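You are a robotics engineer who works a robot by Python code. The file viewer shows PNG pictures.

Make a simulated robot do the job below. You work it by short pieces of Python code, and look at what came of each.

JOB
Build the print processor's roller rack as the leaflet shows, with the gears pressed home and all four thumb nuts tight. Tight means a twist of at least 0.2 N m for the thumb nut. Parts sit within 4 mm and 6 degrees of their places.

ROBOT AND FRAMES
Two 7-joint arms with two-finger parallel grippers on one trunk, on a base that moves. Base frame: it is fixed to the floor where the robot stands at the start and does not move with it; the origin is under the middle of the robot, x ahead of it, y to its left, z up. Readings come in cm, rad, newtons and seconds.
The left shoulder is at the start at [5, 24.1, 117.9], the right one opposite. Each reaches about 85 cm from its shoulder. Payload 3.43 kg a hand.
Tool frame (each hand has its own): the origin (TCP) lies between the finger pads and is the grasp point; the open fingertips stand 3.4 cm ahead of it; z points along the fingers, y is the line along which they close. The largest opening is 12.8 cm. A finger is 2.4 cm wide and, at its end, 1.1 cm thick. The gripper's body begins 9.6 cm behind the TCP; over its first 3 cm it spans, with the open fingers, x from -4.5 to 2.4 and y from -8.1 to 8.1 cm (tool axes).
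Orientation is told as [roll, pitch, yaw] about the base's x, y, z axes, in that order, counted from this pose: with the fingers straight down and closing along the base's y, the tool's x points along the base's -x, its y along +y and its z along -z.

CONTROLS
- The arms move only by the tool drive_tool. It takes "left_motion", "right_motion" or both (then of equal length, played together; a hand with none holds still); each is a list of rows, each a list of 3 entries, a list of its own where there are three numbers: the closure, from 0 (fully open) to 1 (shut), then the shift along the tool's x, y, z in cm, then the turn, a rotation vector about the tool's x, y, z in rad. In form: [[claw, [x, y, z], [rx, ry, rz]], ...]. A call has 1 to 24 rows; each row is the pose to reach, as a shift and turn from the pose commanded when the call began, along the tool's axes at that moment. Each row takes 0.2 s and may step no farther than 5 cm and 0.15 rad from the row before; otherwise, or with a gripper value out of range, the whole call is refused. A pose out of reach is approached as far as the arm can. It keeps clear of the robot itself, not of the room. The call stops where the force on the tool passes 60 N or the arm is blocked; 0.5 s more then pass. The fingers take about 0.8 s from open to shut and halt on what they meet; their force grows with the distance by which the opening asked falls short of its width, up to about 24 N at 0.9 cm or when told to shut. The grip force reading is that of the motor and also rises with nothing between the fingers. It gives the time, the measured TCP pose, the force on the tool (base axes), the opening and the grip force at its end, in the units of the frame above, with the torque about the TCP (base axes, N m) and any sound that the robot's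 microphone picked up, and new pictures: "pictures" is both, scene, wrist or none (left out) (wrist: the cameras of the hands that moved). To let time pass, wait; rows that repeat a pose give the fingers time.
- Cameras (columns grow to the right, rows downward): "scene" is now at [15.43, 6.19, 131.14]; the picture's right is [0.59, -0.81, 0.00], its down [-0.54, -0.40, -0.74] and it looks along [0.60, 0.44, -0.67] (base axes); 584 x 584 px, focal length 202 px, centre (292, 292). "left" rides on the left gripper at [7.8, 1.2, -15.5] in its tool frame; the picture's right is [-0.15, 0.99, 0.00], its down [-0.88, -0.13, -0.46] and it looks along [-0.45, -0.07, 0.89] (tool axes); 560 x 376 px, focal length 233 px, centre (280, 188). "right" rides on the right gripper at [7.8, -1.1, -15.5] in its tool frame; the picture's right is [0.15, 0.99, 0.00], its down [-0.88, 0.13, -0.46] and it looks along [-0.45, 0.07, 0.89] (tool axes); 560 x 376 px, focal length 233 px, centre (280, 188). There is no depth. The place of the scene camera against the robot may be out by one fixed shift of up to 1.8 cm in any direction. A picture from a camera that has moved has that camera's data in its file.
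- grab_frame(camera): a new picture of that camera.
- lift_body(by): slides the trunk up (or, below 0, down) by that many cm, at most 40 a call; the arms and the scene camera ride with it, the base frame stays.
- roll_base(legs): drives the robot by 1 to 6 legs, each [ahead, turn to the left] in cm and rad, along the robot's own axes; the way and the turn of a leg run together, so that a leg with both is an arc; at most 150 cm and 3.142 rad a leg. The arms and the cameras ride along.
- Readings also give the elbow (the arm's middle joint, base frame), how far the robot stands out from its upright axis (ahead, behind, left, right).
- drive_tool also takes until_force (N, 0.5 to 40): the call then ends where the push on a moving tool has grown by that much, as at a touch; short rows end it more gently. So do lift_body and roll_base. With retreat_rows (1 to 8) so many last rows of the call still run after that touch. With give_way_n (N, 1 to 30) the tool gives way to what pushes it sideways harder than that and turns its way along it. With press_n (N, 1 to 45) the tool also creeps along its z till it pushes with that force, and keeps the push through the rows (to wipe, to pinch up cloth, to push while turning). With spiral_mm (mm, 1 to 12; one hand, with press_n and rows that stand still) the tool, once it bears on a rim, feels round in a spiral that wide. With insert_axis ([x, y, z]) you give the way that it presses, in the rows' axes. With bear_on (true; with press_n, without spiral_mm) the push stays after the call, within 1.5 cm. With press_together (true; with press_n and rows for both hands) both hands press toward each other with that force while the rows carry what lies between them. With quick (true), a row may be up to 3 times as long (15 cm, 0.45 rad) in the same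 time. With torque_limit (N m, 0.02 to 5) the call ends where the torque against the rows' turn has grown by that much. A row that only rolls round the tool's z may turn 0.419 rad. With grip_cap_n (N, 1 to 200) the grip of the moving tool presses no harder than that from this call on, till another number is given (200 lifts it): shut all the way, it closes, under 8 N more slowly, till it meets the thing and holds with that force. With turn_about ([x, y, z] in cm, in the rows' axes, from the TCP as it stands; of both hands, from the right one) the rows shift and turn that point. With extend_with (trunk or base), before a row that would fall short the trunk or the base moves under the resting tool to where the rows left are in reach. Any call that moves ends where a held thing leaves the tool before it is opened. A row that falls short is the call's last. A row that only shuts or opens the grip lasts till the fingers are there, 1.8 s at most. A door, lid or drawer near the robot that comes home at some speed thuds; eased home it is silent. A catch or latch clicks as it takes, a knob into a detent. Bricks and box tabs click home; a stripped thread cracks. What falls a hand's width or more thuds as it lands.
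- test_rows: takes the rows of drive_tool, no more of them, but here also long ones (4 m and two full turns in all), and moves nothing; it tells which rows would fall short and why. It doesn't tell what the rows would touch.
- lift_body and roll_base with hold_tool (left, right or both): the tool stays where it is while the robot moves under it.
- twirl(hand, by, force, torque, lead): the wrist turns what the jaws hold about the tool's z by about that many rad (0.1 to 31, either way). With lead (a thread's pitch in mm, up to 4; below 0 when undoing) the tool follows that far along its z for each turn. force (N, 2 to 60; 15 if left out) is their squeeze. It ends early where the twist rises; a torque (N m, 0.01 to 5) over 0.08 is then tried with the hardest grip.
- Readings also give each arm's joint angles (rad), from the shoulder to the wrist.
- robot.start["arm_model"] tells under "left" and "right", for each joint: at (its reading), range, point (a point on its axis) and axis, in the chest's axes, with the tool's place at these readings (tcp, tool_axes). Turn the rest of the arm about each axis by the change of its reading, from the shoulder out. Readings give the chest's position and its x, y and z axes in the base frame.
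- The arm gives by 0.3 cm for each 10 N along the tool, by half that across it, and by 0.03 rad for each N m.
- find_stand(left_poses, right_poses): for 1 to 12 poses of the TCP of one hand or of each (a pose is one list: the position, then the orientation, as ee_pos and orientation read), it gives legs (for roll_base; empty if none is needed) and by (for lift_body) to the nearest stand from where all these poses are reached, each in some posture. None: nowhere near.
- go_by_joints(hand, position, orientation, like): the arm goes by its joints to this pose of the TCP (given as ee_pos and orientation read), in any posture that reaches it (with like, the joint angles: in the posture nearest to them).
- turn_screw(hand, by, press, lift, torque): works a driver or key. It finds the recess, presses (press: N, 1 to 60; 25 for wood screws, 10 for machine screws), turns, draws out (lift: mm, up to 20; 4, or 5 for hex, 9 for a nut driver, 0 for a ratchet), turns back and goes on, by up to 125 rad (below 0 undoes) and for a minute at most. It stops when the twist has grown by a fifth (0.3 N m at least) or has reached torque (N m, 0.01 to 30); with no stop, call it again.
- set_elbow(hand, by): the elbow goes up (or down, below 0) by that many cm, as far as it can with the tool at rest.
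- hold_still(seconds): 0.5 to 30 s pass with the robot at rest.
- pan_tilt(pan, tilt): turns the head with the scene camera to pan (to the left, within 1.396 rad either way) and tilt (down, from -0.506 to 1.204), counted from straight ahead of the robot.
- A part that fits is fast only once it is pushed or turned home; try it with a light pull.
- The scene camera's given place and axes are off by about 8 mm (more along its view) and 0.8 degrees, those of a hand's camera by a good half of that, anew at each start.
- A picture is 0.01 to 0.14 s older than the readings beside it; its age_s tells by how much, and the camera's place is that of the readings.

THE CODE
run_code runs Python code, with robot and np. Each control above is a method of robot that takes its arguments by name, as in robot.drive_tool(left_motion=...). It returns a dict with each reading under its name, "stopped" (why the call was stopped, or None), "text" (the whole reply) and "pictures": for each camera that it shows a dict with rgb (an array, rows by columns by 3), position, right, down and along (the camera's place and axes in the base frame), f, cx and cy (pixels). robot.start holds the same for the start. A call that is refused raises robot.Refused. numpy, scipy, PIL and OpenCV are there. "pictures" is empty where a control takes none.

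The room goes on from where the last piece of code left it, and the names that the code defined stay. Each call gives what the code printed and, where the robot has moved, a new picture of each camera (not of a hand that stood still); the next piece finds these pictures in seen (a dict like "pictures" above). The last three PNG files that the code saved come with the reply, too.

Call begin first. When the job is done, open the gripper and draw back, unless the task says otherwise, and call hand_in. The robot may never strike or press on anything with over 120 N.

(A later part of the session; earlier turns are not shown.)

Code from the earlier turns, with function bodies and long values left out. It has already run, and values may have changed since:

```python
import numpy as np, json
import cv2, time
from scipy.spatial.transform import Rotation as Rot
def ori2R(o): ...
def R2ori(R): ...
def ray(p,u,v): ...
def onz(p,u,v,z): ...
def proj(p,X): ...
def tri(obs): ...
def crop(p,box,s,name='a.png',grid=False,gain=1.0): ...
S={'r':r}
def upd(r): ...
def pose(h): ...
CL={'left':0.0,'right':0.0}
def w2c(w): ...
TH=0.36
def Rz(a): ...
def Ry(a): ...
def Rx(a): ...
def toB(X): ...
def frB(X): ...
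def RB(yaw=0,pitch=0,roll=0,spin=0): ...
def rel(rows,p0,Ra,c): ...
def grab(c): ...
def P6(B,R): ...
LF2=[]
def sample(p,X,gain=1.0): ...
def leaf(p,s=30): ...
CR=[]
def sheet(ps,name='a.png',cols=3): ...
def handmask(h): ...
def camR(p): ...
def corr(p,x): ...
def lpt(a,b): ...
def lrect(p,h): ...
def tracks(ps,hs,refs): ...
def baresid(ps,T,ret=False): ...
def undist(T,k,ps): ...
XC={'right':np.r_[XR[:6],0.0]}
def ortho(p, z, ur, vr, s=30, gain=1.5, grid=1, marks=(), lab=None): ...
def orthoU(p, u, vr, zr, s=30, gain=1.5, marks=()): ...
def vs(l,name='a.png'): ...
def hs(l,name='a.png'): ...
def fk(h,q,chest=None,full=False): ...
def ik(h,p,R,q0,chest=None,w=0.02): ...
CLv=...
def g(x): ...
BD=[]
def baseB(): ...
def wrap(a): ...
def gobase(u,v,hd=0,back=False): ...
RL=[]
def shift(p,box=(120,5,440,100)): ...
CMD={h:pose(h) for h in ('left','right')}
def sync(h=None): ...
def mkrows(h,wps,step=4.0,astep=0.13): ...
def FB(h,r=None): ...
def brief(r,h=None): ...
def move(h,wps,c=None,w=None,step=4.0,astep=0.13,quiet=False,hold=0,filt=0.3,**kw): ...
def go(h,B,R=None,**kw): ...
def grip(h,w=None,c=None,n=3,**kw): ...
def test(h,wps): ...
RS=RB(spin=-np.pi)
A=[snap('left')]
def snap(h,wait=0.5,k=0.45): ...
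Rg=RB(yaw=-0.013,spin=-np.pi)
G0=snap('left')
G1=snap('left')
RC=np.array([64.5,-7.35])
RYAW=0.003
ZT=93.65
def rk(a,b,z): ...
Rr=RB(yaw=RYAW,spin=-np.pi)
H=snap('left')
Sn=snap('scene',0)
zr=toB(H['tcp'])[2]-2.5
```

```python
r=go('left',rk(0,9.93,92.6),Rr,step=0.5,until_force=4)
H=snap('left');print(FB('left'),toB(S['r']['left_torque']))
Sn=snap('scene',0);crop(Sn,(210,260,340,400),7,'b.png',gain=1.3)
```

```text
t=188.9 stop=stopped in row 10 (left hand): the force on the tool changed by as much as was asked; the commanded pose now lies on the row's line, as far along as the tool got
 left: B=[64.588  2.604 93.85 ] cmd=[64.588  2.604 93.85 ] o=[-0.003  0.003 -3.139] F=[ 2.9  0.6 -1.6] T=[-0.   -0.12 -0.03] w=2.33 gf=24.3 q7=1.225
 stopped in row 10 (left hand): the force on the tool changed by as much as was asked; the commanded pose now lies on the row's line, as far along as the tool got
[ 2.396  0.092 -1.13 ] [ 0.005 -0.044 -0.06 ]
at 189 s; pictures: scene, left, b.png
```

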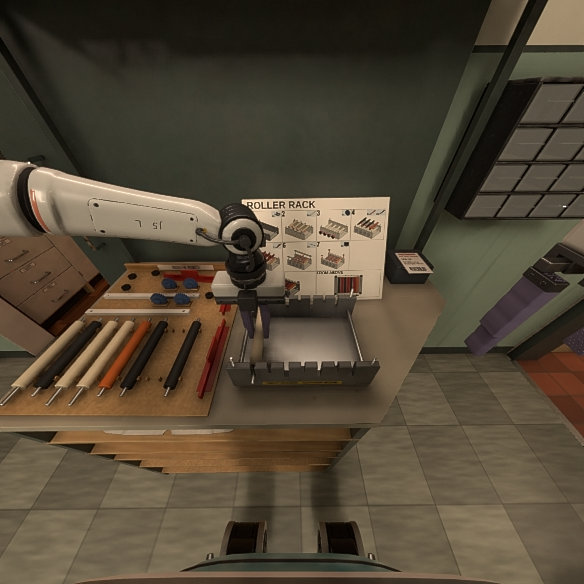

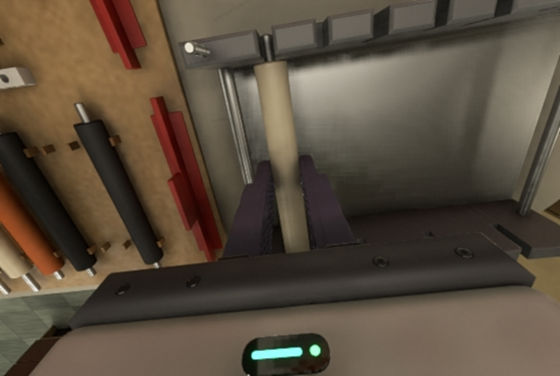

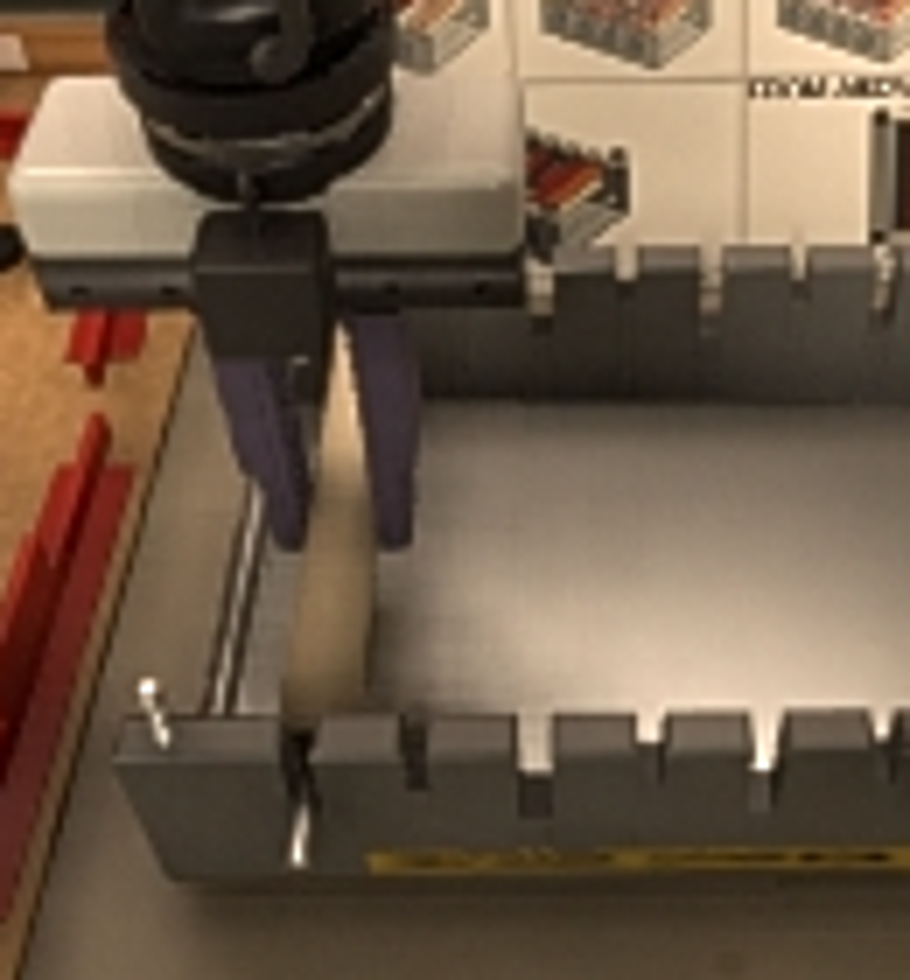

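```python
b=toB(CMD['left'][0])
r=go('left',[b[0],b[1],92.6],Rr,step=0.25,until_force=5)
H=snap('left');print(FB('left'),toB(S['r']['left_torque']))
Sn=snap('scene',0);crop(Sn,(210,260,340,400),7,'b.png',gain=1.3)
hs([ortho(H,z,(66,77),(-4,9),45,1.8,marks=[rk(9.5,9.9,0)[:2],rk(-9.5,9.9,0)[:2],rk(8.5,9.9,0)[:2]]) for z in (90.65,ZT)])
```

```text
t=190.6 stop=stopped in row 3 (left hand): the force on the tool changed by as much as was asked; the commanded pose now lies on the row's line, as far along as the tool got
 left: B=[64.537  2.442 93.69 ] cmd=[64.537  2.442 93.69 ] o=[-0.003  0.002 -3.139] F=[ 1.4 -0.1  0. ] T=[ 0.01 -0.03 -0.05] w=2.33 gf=24.3 q7=1.223
 stopped in row 3 (left hand): the force on the tool changed by as much as was asked; the commanded pose now lies on the row's line, as far along as the tool got
[ 2.797 -0.091  0.1  ] [ 0.005  0.041 -0.07 ]
at 191 s; pictures: scene, b.png, a.png
```

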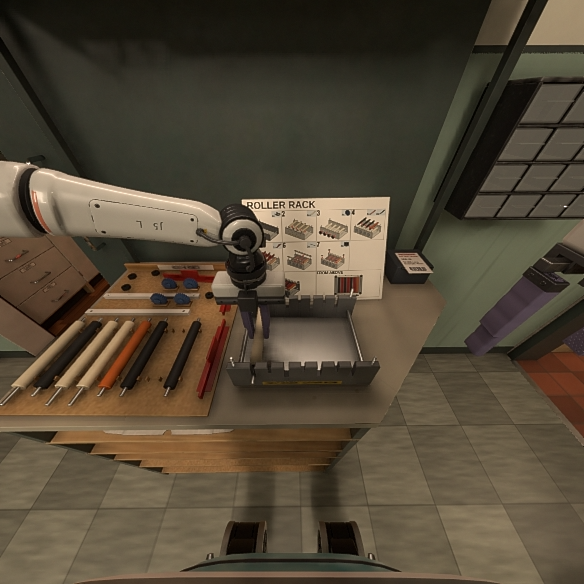

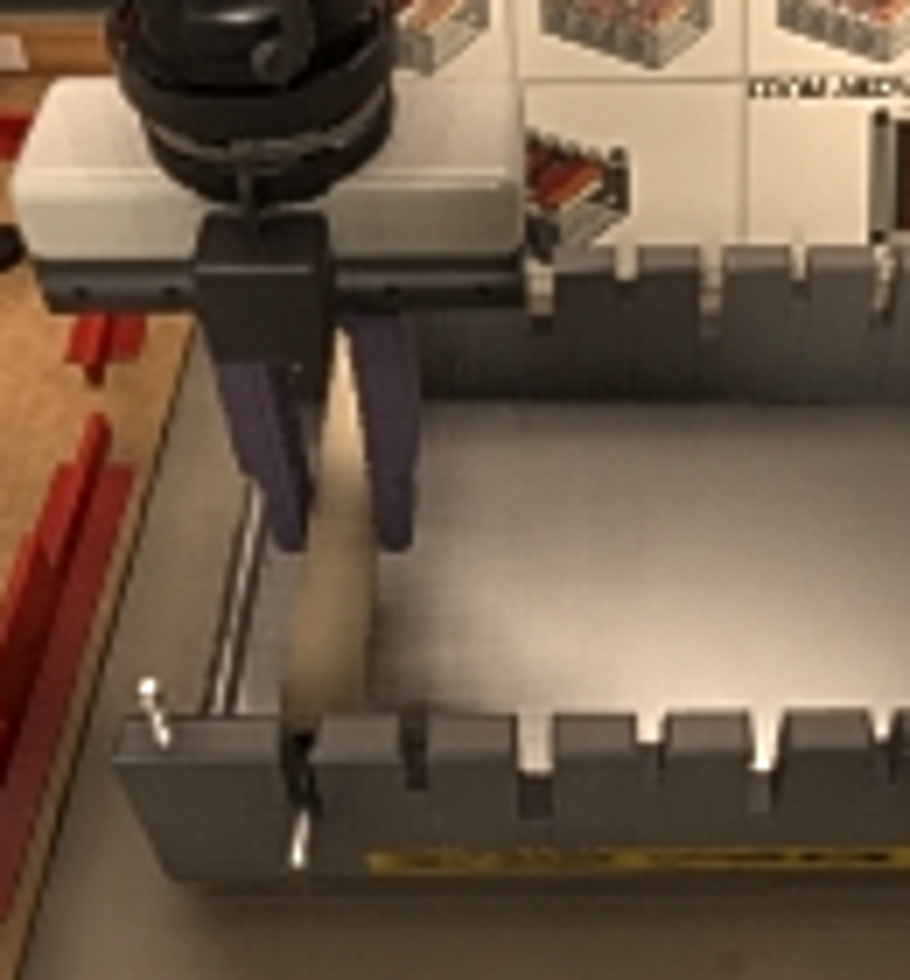

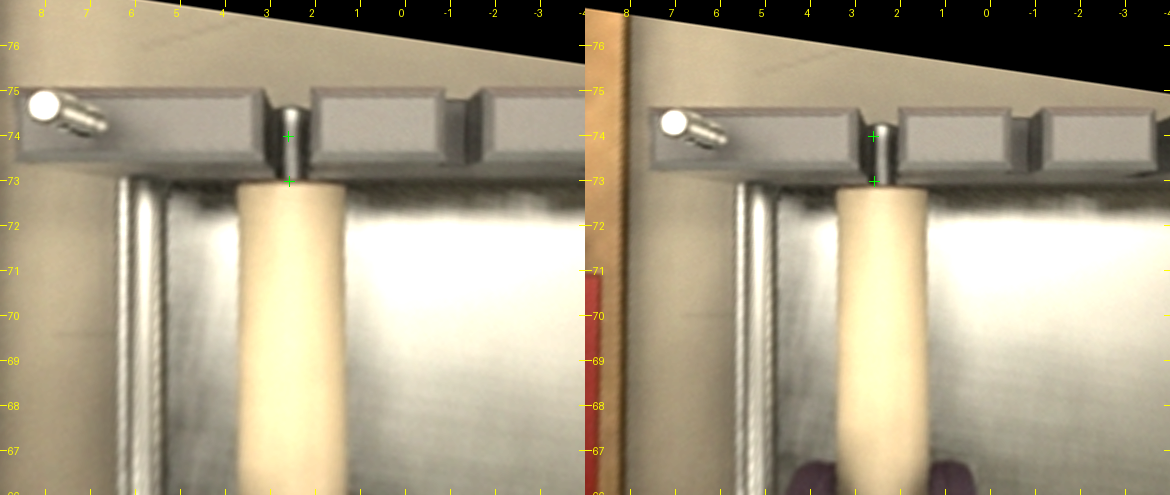

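```python
grip('left',w=3.8)
H0=snap('left')
b=toB(CMD['left'][0])
go('left',[b[0],b[1],104],Rr,step=2.5,quiet=True)
H1=snap('left')
go('left',rk(0,-2,104),Rr,quiet=True)
H2=snap('left')
hs([ortho(p,90.7,(50,77),(-3,8),35,1.8,marks=[rk(9.5,9.9,0)[:2],rk(-9.5,9.9,0)[:2],rk(8.5,9.9,0)[:2]]) for p in (H0,H1,H2)])
Sn=snap('scene',0);crop(Sn,(210,280,390,400),6,'b.png',gain=1.3)
```

```text
t=192.0 stop=None
 left: B=[64.421  2.475 93.71 ] cmd=[64.537  2.442 93.69 ] o=[-0.005 -0.001 -3.139] F=[ 1.5  0.1 -0.1] T=[-0.   -0.01  0.01] w=3.85 gf=0.0 q7=1.227
at 196 s; pictures: scene, left, a.png, b.png
```

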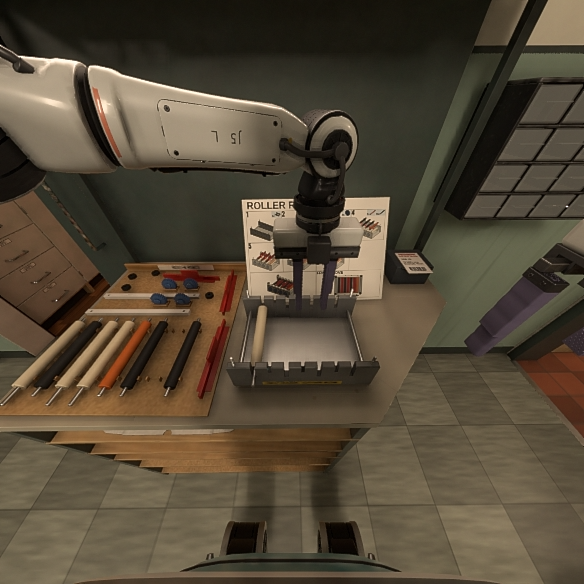

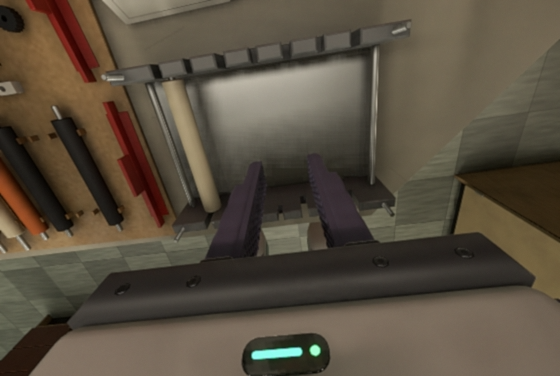

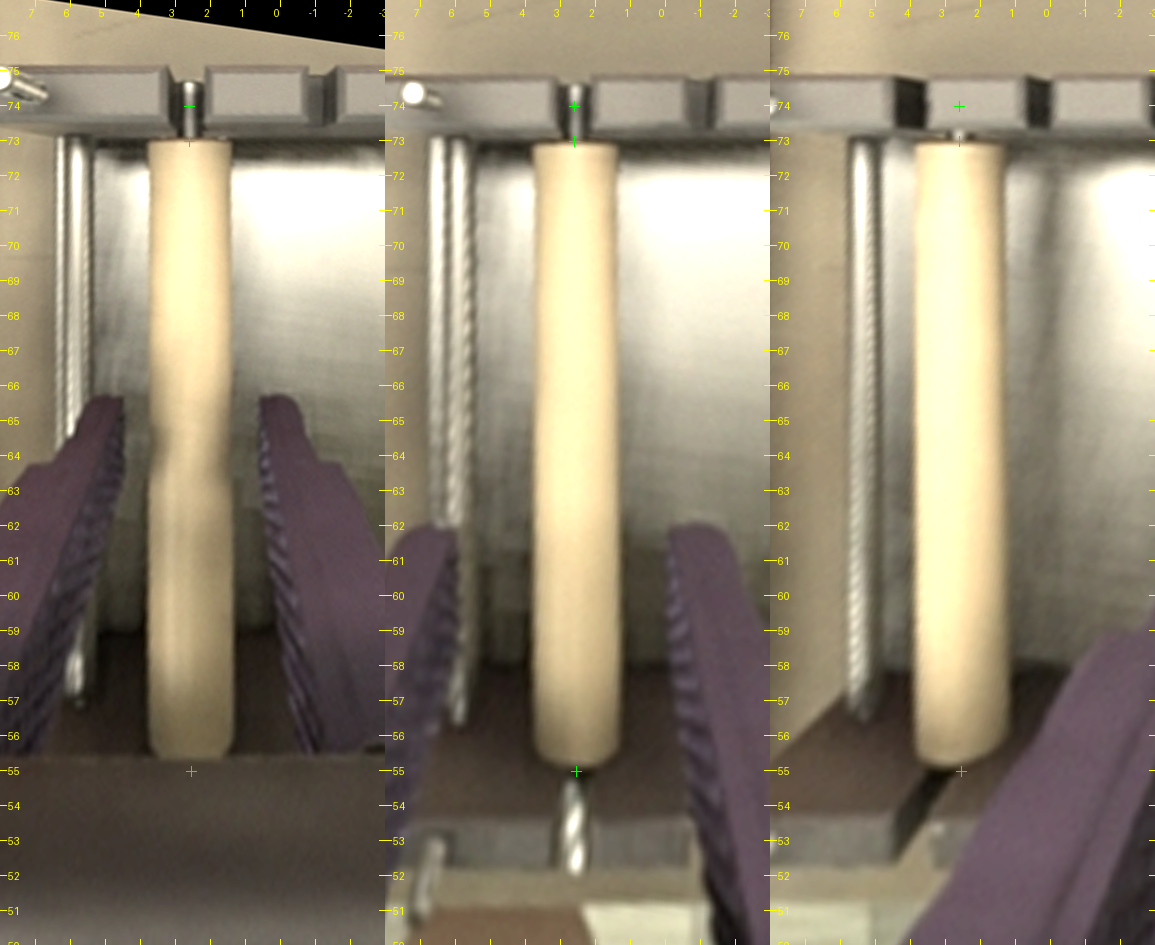

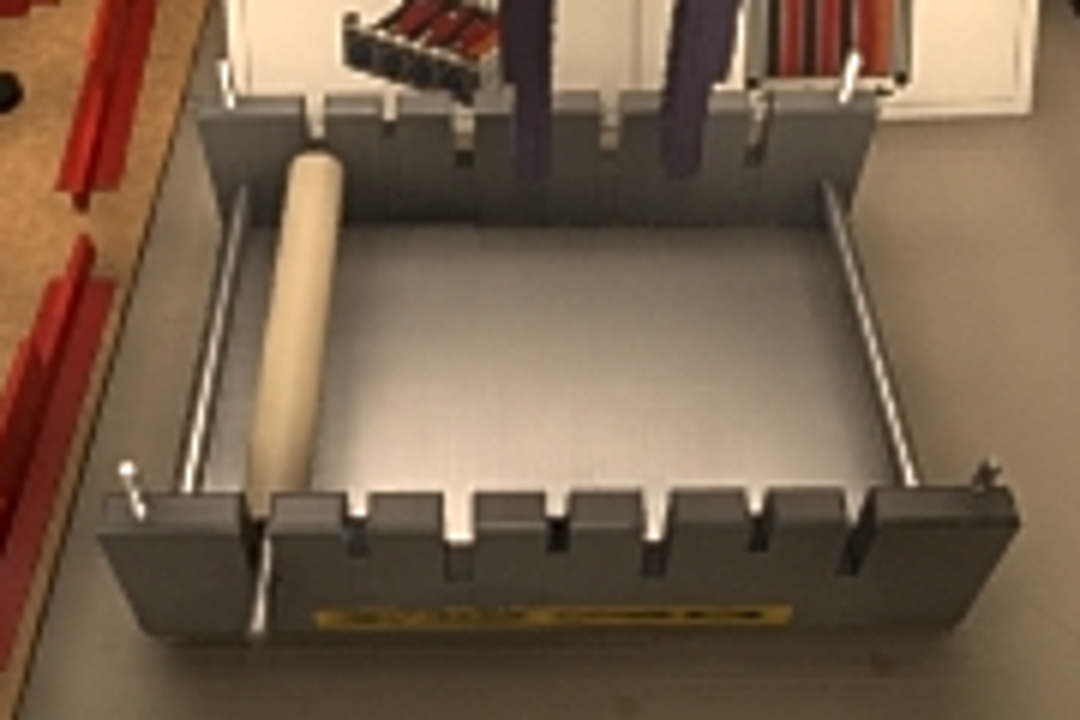

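```python
from scipy.ndimage import gaussian_filter1d
def prof(p,pts):  # pts (n,m,3) in B -> mean over m of rgb
    uv=proj(p,frB(pts)).astype(np.float32)
    return cv2.remap(p['rgb'].astype(np.float32),uv[...,0],uv[...,1],cv2.INTER_LINEAR).mean(1)
def edge(p,P0,dirn,along,half=0.4,L=0.5,n=41):
    t=np.linspace(-half-.1,half+.1,n);a=np.linspace(-L,L,15)
    pr=prof(p,np.array(P0,float)+t[:,None,None]*np.array(dirn,float)+a[None,:,None]*np.array(along,float))
    g=np.linalg.norm(gaussian_filter1d(pr,2,axis=0,order=1),axis=1)
    i=4+g[4:-4].argmax();lo=i;hi=i
    while lo>0 and g[lo-1]>0.6*g[i]: lo-=1
    while hi<n-1 and g[hi+1]>0.6*g[i]: hi+=1
    w=g[lo:hi+1]-0.6*g[i]
    return float((t[lo:hi+1]*w).sum()/w.sum())
def meas_roller(p,u0,v0,z,rad=1.2):
    vs_=[]
    for du in (7.6,4.5,2):
        l=edge(p,[u0+du,v0+rad,z],[0,1,0],[1,0,0]);r_=edge(p,[u0+du,v0-rad,z],[0,1,0],[1,0,0])
        vs_.append((v0+(l+r_)/2,2*rad+l-r_))
    vc=vs_[0][0]
    ue=np.mean([edge(p,[u0+8.5,vc+sg*0.75,z+0.7],[1,0,0],[0,1,0],half=0.5,L=0.2) for sg in (-1,1)])+u0+8.5
    return ue,np.array(vs_)
ZB=87.15
print(meas_roller(A[1],62.35,25.3,ZB),meas_roller(G1,62.35,25.3,ZB),toB(G1['tcp']))
def pick_roller(k,rad):
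    v0=25.45+4.55*k;u0=62.35+0.0136*(v0-25.45)
    go('left',[u0,v0,103],Rg,w=2*rad+1.3,quiet=True)
    go('left',[u0,v0,93.5],Rg,quiet=True,step=3)
    p=snap('left');ue,vv=meas_roller(p,u0,v0-0.06,ZB,rad);t=toB(p['tcp']);c=toB(CMD['left'][0])
    du=ue-8.5-t[0];dv=vv[:,0].mean()+0.06-t[1];print('meas',ue,vv.ravel(),'corr',du,dv)
    assert abs(du)<0.6 and abs(dv)<0.5
    r=go('left',[c[0]+du,c[1]+dv,92],Rg,quiet=True)
    r=go('left',[c[0]+du,c[1]+dv,89.7],Rg,until_force=5,step=1)
    assert not r['stopped']
    r=grip('left',c=1.0,n=2);assert abs(r['left_gripper_width']-2*rad)<0.25
    zg=toB(pose('left')[0])[2]*0.5+0.5*toB(CMD['left'][0])[2]
    b=toB(CMD['left'][0])
    go('left',[b[0],b[1],93],step=1.5,quiet=True);go('left',[b[0],b[1],104],quiet=True)
    return zg-ZB
def hover_roller(bb,off,rad):
    go('left',rk(0,bb,104),Rr,quiet=True)
    go('left',rk(0,bb,ZT+1.2+off),Rr,step=2.5)
    p=snap('left');t=toB(p['tcp']);zr=t[2]-off
    ue,vv=meas_roller(p,t[0],t[1],zr,rad);print('in hand: end',ue-t[0],'v',vv[:,0]-t[1],vv[:,1])
    hs([ortho(p,z,(55,77),(RC[1]+bb-4.5,RC[1]+bb+4.5),40,1.6,marks=[rk(9.5,bb,0)[:2],rk(-9.5,bb,0)[:2],rk(8.5,bb,0)[:2]]) for z in (zr,ZT)])
    return p
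off=pick_roller(3,1.2);print(off)
H=hover_roller(3.3,off,1.2)
```

```text
(np.float64(70.75797336819119), array([[25.207,  2.292],
       [25.234,  2.278],
       [25.278,  2.297]])) (np.float64(70.78834064959034), array([[25.314,  2.304],
       [25.345,  2.312],
       [25.386,  2.34 ]])) [62.387 25.405 90.015]
meas 70.97483563187222 [39.296  2.362 39.315  2.369 39.342  2.369] corr -0.03919297764430496 0.28646758210345524
t=202.9 stop=None
 left: B=[62.476 39.461 89.68 ] cmd=[62.482 39.407 89.694] o=[-0.002 -0.004 -3.155] F=[ 0.2  0.2 -0.3] T=[0.02 0.02 0.03] w=3.71 gf=0.1 q7=0.372
t=203.9 stop=None
 left: B=[62.48  39.246 89.77 ] cmd=[62.482 39.407 89.694] o=[ 0.007 -0.004 -3.156] F=[ 0.5 -1.8  0.2] T=[-0.04  0.   -0.01] w=2.34 gf=23.9 q7=0.363
2.5819999999999936
t=209.8 stop=None
 left: B=[64.573 -4.218 97.45 ] cmd=[64.515 -4.1   97.437] o=[-0.004  0.002 -3.137] F=[-0.3  0.9 -2. ] T=[-0.05  0.02 -0.01] w=2.34 gf=24.2 q7=1.258
in hand: end 8.54129867899627 v [0.21  0.187 0.181] [2.077 2.067 2.323]
at 210 s; pictures: scene, left, a.png
```

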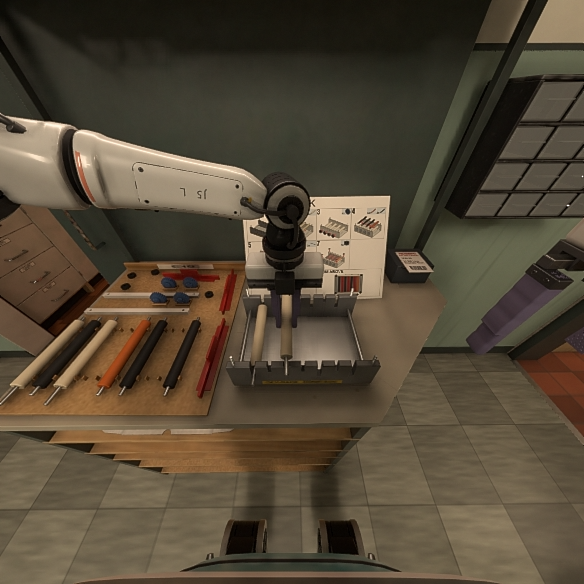

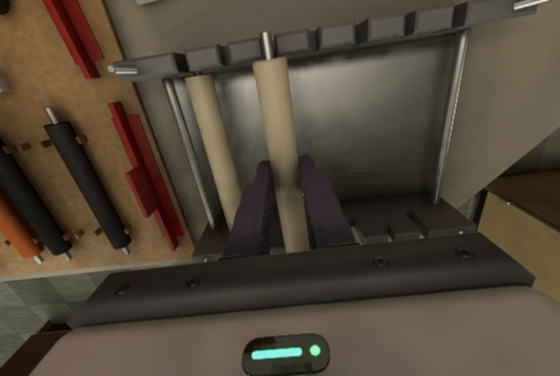

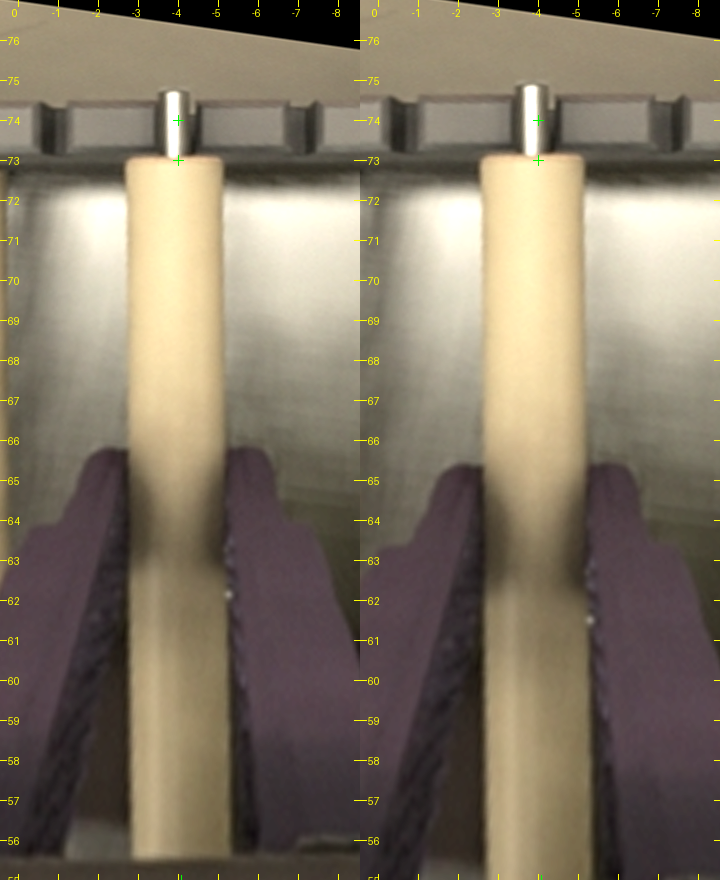

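```python
D=np.array([p['Rt'].T@(p['position']-p['tcp']) for p in BD+RL+[G0,G1,H0,H1,H2,H]])
print(D.mean(0),D.std(0));print(D[-6:])
Rcs=Rot.from_matrix([p['Rt'].T@camR(p) for p in BD+RL]);RCT={'left':Rcs.mean().as_matrix()}
print((Rcs.mean().inv()*Rcs).as_rotvec().std(0))
OCT={'left':D.mean(0)}
def tcp_cam(p):
    h=p['hand'];Rt=camR(p)@RCT[h].T;return p['position']-Rt@OCT[h],Rt
print(toB(tcp_cam(H)[0]),toB(H['tcp']),toB(CMD['left'][0]),toB(fk('left',S['r']['left_joint angles'])[0]))
for p in (G0,G1,H0,H1,H2): print(toB(tcp_cam(p)[0]),toB(p['tcp']))
```

```text
[  7.815   0.623 -15.781] [0.106 0.083 0.111]
[[  7.803   0.685 -15.575]
 [  7.812   0.689 -15.575]
 [  7.678   0.584 -15.716]
 [  7.651   0.625 -15.851]
 [  7.696   0.615 -15.806]
 [  7.728   0.541 -15.942]]
[0.001 0.001 0.001]
[64.41  -4.071 97.58 ] [64.514 -4.129 97.411] [64.515 -4.1   97.437] [64.598 -4.102 97.46 ]
[62.345 25.341 89.826] [62.392 25.403 90.015]
[62.35  25.344 89.826] [62.387 25.405 90.015]
[64.365  2.472 93.618] [64.479  2.458 93.695]
[ 64.299   2.431 104.068] [ 64.49    2.465 103.986]
[ 64.274  -9.153 104.073] [ 64.395  -9.177 104.047]
at 210 s; pictures: none, as the robot has not moved
```

```python
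OCT['left']=np.array([7.83,0.64,-15.78])
psr=[corr(p,XC['right']) for p in CR]
Dr=np.array([p['Rt'].T@(p['position']-p['tcp']) for p in psr]);print(Dr.mean(0),Dr.std(0))
RCT['right']=Rot.from_matrix([p['Rt'].T@camR(p) for p in psr]).mean().as_matrix()
OCT['right']=0.5*Dr.mean(0)+0.5*(np.array([7.8,-1.1,-15.5])+RCT['right']@XC['right'][:3]);print(OCT)
def snap(h,wait=0.5,free=None):
    if wait: upd(robot.hold_still(seconds=wait))
    p=dict(robot.grab_frame(camera=h)['pictures'][h]);p['hand']=h
    if h in XC:
        p=corr(p,XC[h]);tm,Rm=pose(h);tc,Rc=tcp_cam(p)
        t=(tm+tc)/2;Rt=Rot.from_matrix([Rm,Rc]).mean().as_matrix()
        if free is None: free=np.linalg.norm(FB(h))<2.8 and np.linalg.norm(CMD[h][0]-t)<0.35
        if free: t=0.65*t+0.35*CMD[h][0]
        p['tcp'],p['Rt']=t,Rt;p['position']=t+Rt@OCT[h];p['right'],p['down'],p['along']=(Rt@RCT[h]).T
    return p
def nudge(h,d,R=None,**kw): return move(h,[(CMD[h][0]+frB(d),R)],**kw)
def lower_release(zbot,wopen,tol=0.35):
    b=toB(CMD['left'][0])
    for i in range(3):
        r=go('left',[b[0],b[1],zbot-0.6],Rr,step=0.5,until_force=5,quiet=True)
        z=toB(pose('left')[0])[2];print('stop z',z,'expected',zbot,FB('left'),toB(r['left_torque']),bool(r['stopped']))
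        if z<zbot+tol: break
    else: raise RuntimeError('not down')
    grip('left',w=wopen,quiet=True)
    b=toB(CMD['left'][0]);go('left',[b[0],b[1],104],Rr,step=2.5,quiet=True)
    return snap('left')
nudge('left',[-0.12,-0.1,0],quiet=True,filt=0)
H1=lower_release(90.7+off,3.8)
hs([ortho(H1,90.7,(50,77),(-23,8),35,1.8)])
```

```text
[  7.791  -1.415 -15.393] [0.11  0.049 0.061]
{'left': array([  7.83,   0.64, -15.78]), 'right': array([  7.793,  -1.372, -15.402])}
stop z 93.09 expected 93.282 [ 0.82  0.76 -1.3 ] [ 0.034 -0.023 -0.02 ] True
at 216 s; pictures: scene, left, a.png
```

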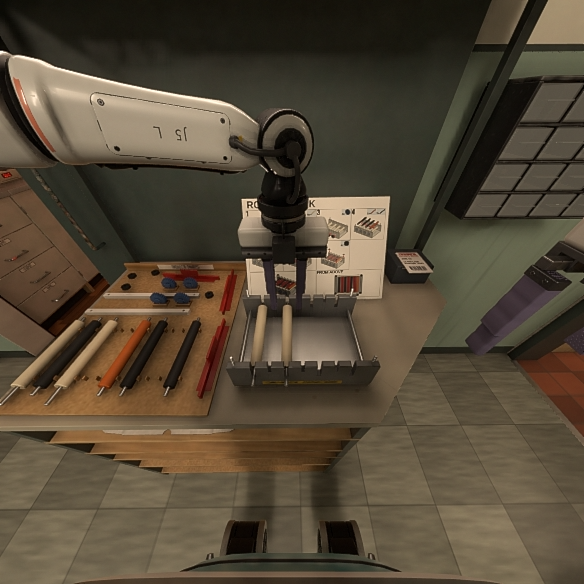

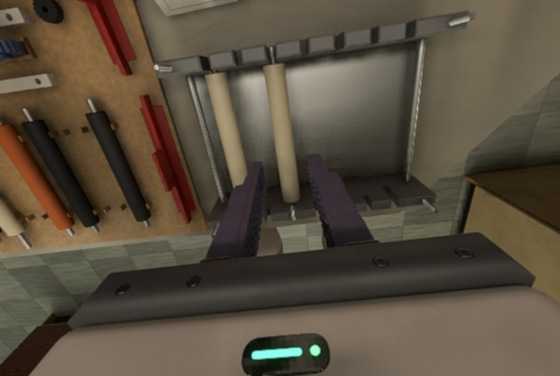

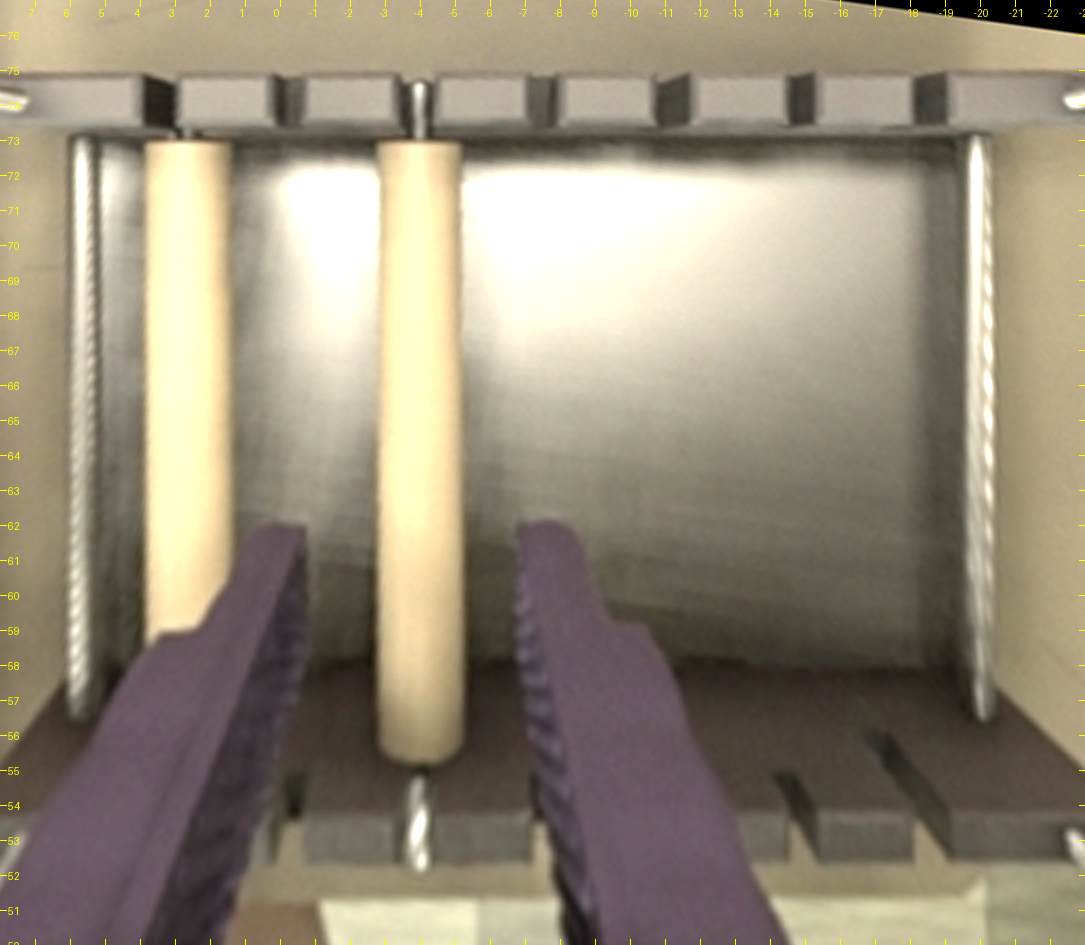

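```python
off=pick_roller(4,1.2);print(off)
H=hover_roller(-3.3,off,1.2)
```

```text
meas 71.07715797489601 [43.734  2.377 43.755  2.36  43.789  2.364] corr -0.043284284300113995 0.2657352350993847
t=223.1 stop=None
 left: B=[62.584 43.95  89.62 ] cmd=[62.552 43.907 89.676] o=[ 0.     0.001 -3.157] F=[0.3 1.1 0.1] T=[ 0.03 -0.   -0.03] w=3.75 gf=0.0 q7=0.222
t=224.1 stop=None
 left: B=[62.498 43.834 89.62 ] cmd=[62.552 43.907 89.676] o=[ 0.     0.001 -3.157] F=[-0.4  0.1 -0.3] T=[ 0.01  0.01 -0.01] w=2.33 gf=24.2 q7=0.222
2.4979999999999905
t=230.6 stop=None
 left: B=[ 64.533 -10.656  97.44 ] cmd=[ 64.517 -10.652  97.376] o=[ 0.002  0.001 -3.138] F=[-1.2 -0.5 -1.9] T=[-0.01 -0.05 -0.02] w=2.33 gf=24.2 q7=1.267
in hand: end 8.592303556421072 v [0.12  0.107 0.084] [2.036 2.082 2.297]
at 231 s; pictures: scene, left, a.png
```

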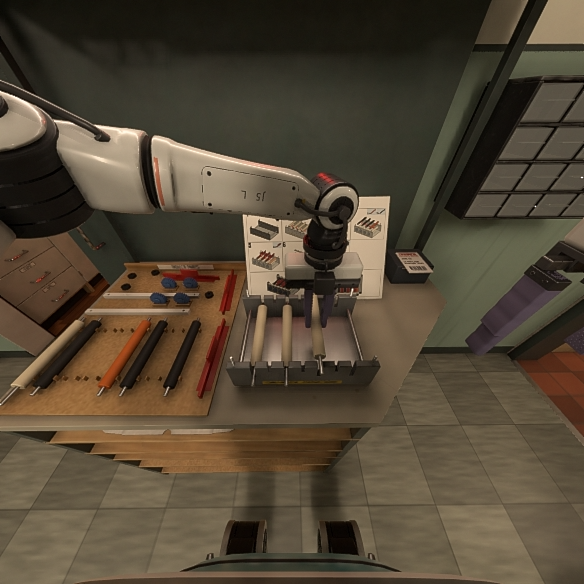

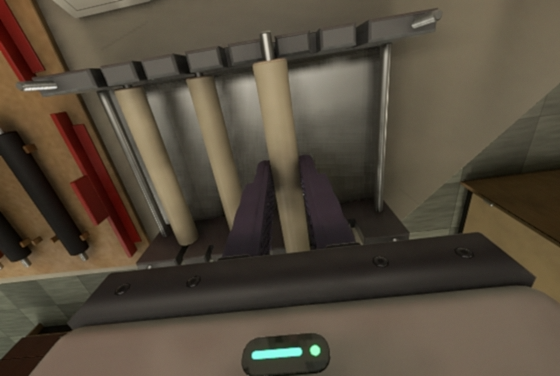

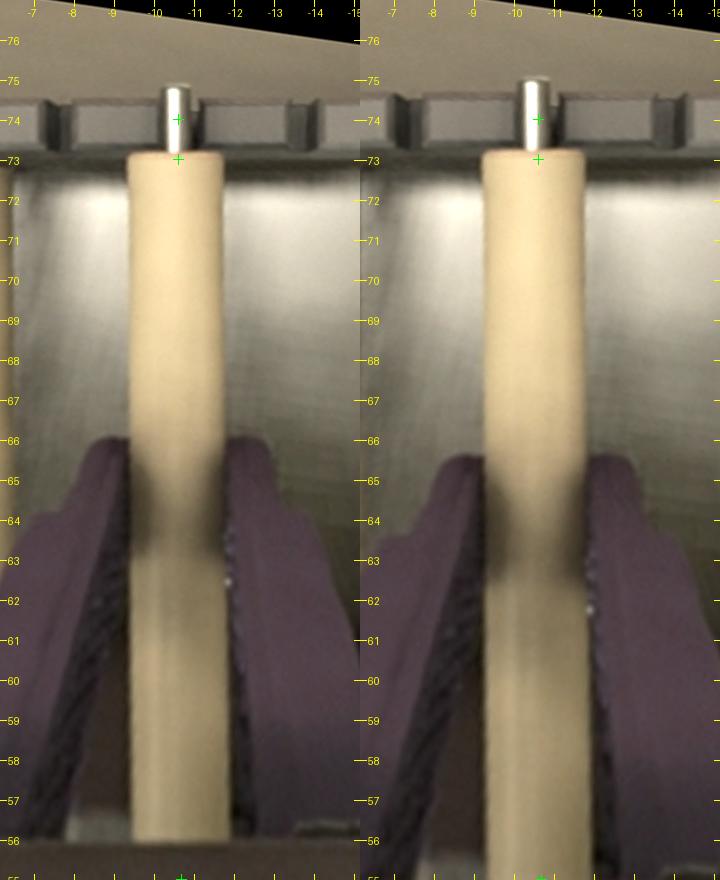

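```python
nudge('left',[-0.2,-0.08,0],quiet=True,filt=0)
H1=lower_release(90.7+off,3.8)
OCT['left']=np.array([7.83,0.71,-15.78])
def pick_roller(k,rad,zb=ZB):
    v0=25.45+4.57*k;u0=62.35+0.011*(v0-25.45)
    go('left',[u0,v0,103],Rg,w=2*rad+1.3,quiet=True)
    go('left',[u0,v0,93.5],Rg,quiet=True,step=3)
    p=snap('left');ue,vv=meas_roller(p,u0,v0-0.06,zb,rad);t=toB(p['tcp']);c=toB(CMD['left'][0])
    du=ue-8.5-t[0];dv=vv[:,0].mean()+0.06-t[1];print('meas',ue,vv.ravel(),'corr',du,dv)
    assert abs(du)<0.6 and abs(dv)<0.5
    r=go('left',[c[0]+du,c[1]+dv,92],Rg,quiet=True)
    r=go('left',[c[0]+du,c[1]+dv,89.7],Rg,until_force=5,step=1,quiet=True)
    assert not r['stopped']
    r=grip('left',c=1.0,n=2);assert abs(r['left_gripper_width']-2*rad)<0.25
    zg=toB(pose('left')[0])[2]*0.5+0.5*toB(CMD['left'][0])[2]
    b=toB(CMD['left'][0])
    go('left',[b[0],b[1],93],step=1.5,quiet=True);go('left',[b[0],b[1],104],quiet=True)
    return zg-zb
off=pick_roller(6,1.2);print(off)
H=hover_roller(-9.9,off,1.2)
```

```text
stop z 93.21 expected 93.198 [ 0.726 -0.059 -1.7  ] [ 0.012 -0.026 -0.06 ] True
meas 71.27321440721234 [52.984  2.373 53.016  2.368 53.041  2.37 ] corr 0.1870987577386316 0.10733593918189399
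t=245.5 stop=None
 left: B=[62.72  52.939 89.69 ] cmd=[62.811 52.984 89.691] o=[ 0.    -0.002 -3.155] F=[-0.1  0.2 -0. ] T=[ 0.02 -0.02  0.01] w=2.35 gf=24.2 q7=-0.093
2.5404999999999944
t=252.6 stop=None
 left: B=[ 64.645 -17.227  97.32 ] cmd=[ 64.564 -17.243  97.369] o=[-0.002 -0.002 -3.137] F=[-0.2 -0.2 -1.5] T=[0.02 0.   0.02] w=2.35 gf=23.9 q7=1.237
in hand: end 8.546165264758415 v [0.081 0.035 0.039] [2.076 2.063 2.299]
at 253 s; pictures: scene, left, a.png
```

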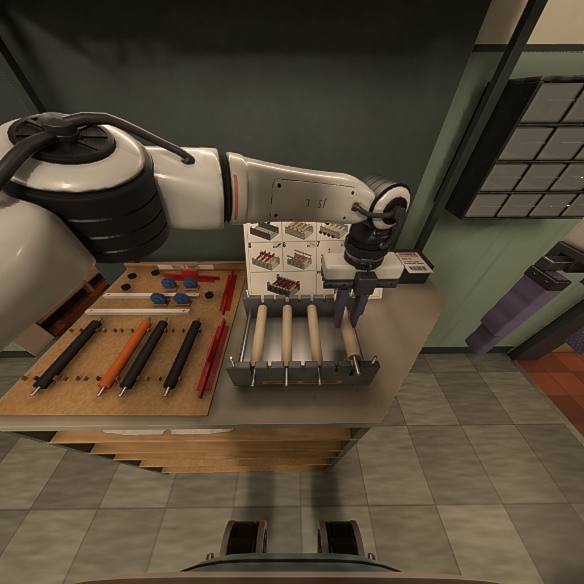

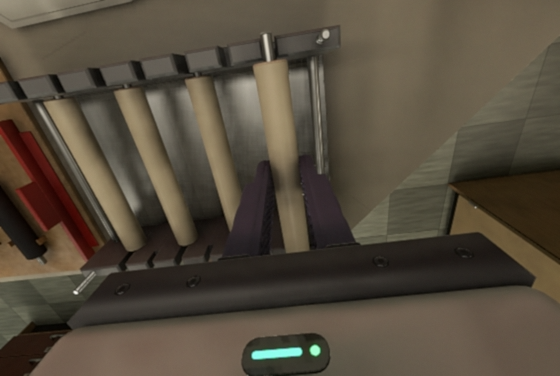

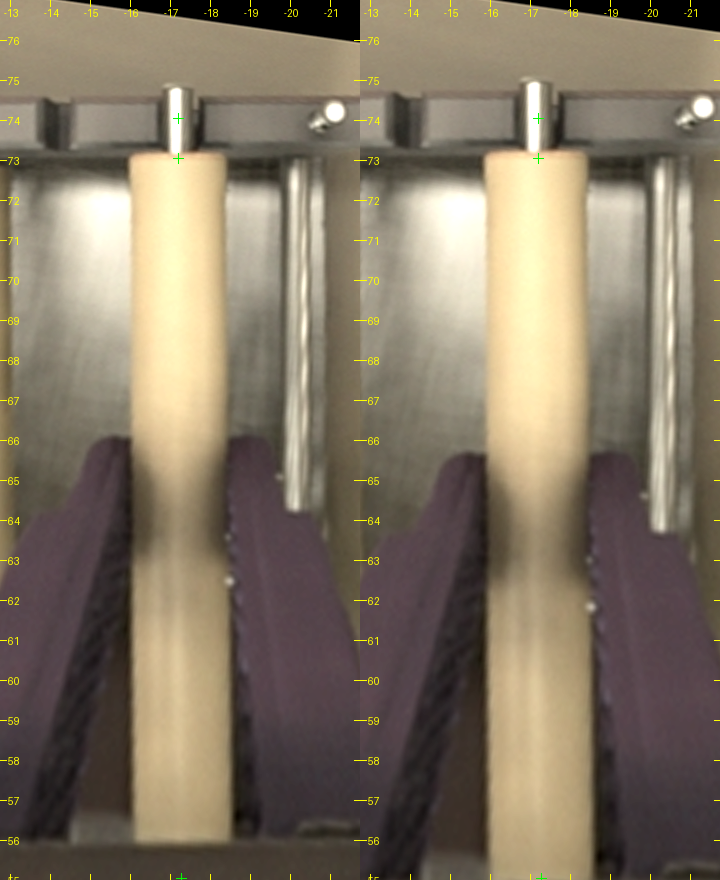

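```python
nudge('left',[-0.2,-0.03,0],quiet=True,filt=0)
H1=lower_release(90.7+off,3.4)
Sn=snap('scene',0);crop(Sn,(210,280,390,400),6,'b.png',gain=1.3)
print(S['r']['chest position'],baseB())
for B,pt in [([79,28,90.5],0),([79,35,90.5],0),([86,28,90.5],-0.15),([86,35,90.5],-0.2),([86,35,100],-0.2),([86,35,90.5],-0.3)]:
    print(B,pt,test('left',[(frB([70,20,104]),RS),(frB([B[0],B[1],100]),RB(pitch=pt,spin=-np.pi)),(frB(B),None if 0 else RB(pitch=pt,spin=-np.pi))]))
```

```text
stop z 93.04 expected 93.2405 [ 2.633 -0.67  -1.3  ] [ 0.02  -0.061 -0.1  ] True
[19.31, 2.16, 119.68] [18.836 -4.857 -0.005]
[79, 28, 90.5] 0 True
[79, 35, 90.5] 0 True
[86, 28, 90.5] -0.15 True
[86, 35, 90.5] -0.2 True
[86, 35, 100] -0.2 True
[86, 35, 90.5] -0.3 True
at 259 s; pictures: scene, left, b.png
```

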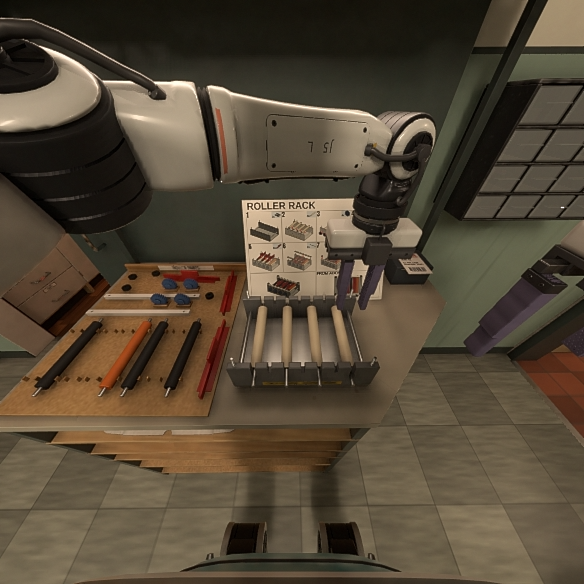

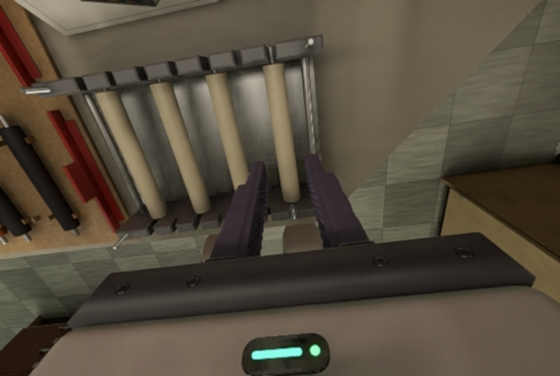

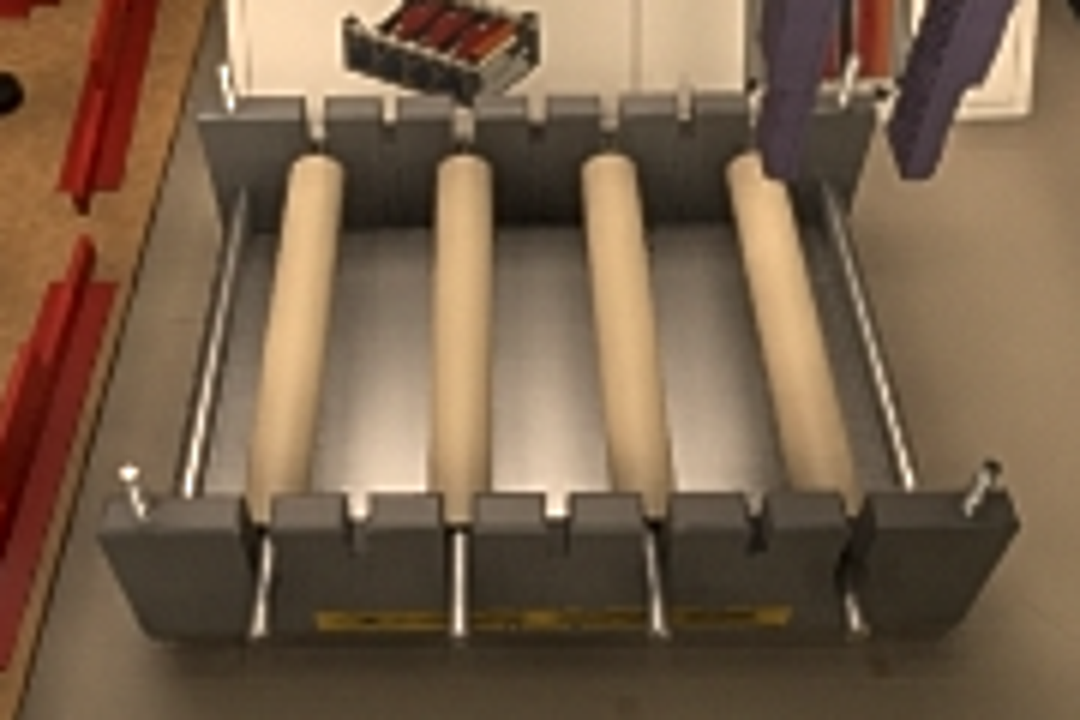

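```python
GV=[]
go('left',[70,24,104],RS,w=7,quiet=True)
for B,pt in [([79,28,97],0),([79,35,97],0),([72,31.5,96],0),([74,31.5,97],0.25),([86,31.5,97],-0.2)]:
    R=RB(pitch=pt,spin=-np.pi)
    if not test('left',[(frB(B),R)]): continue
    go('left',B,R,quiet=True,step=3);GV.append(snap('left'))
sheet([cv2.resize(np.clip(p['rgb'][20:240,140:420]*1.7,0,255).astype(np.uint8),None,fx=2,fy=2,interpolation=cv2.INTER_CUBIC) for p in GV])
```

```text
at 270 s; pictures: scene, left, a.png
```

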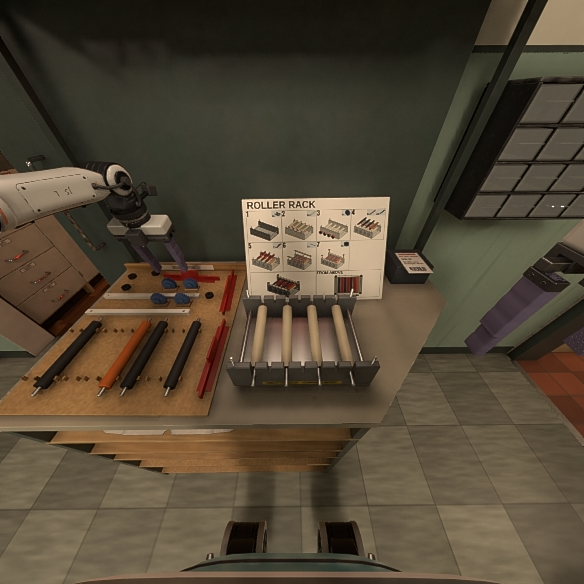

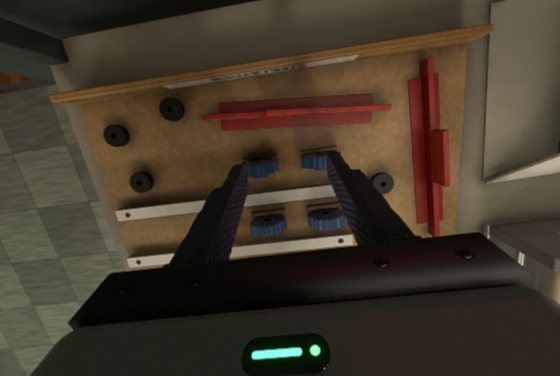

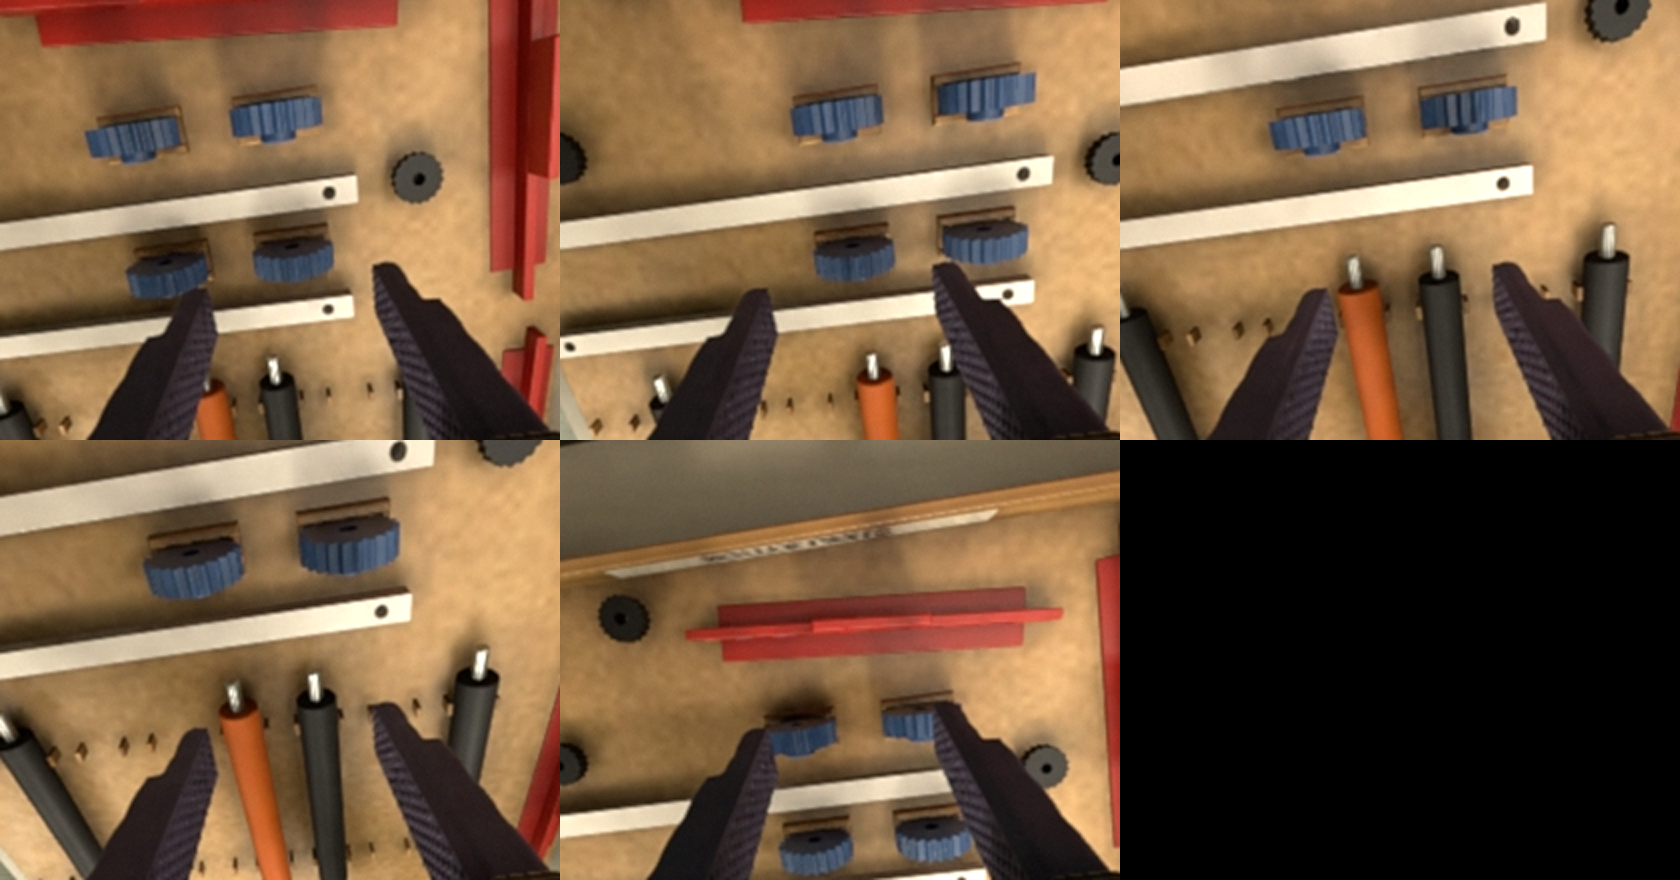

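```python
vs([np.hstack([ortho(GV[i],88.2,(76.5,81.5),(24,39),45,2.2) for i in (2,0)]),np.hstack([ortho(GV[i],88.2,(83.5,88.5),(24,39),45,2.2) for i in (0,1)]),
    np.hstack([orthoU(GV[i],79.6,(24,39),(85,92),45,3) for i in (3,4)]),np.hstack([orthoU(BD[i],78.4,(24,39),(85,92),45,2.5) for i in (4,6)])],'a.png')
def leafz(p,a0,a1,b0,b1,s):
    a,b=np.meshgrid(np.arange(a0,a1,1/s),np.arange(b0,b1,1/s));return sample(p,lpt(a,b),1.7)
hs([leafz(corr(LF2[5],XC['right']),26,38,23,34,60),leafz(corr(CLv[-1],XC['left']),26,38,23,34,60)],'b.png')
```

```text
at 270 s; pictures: a.png, b.png
```

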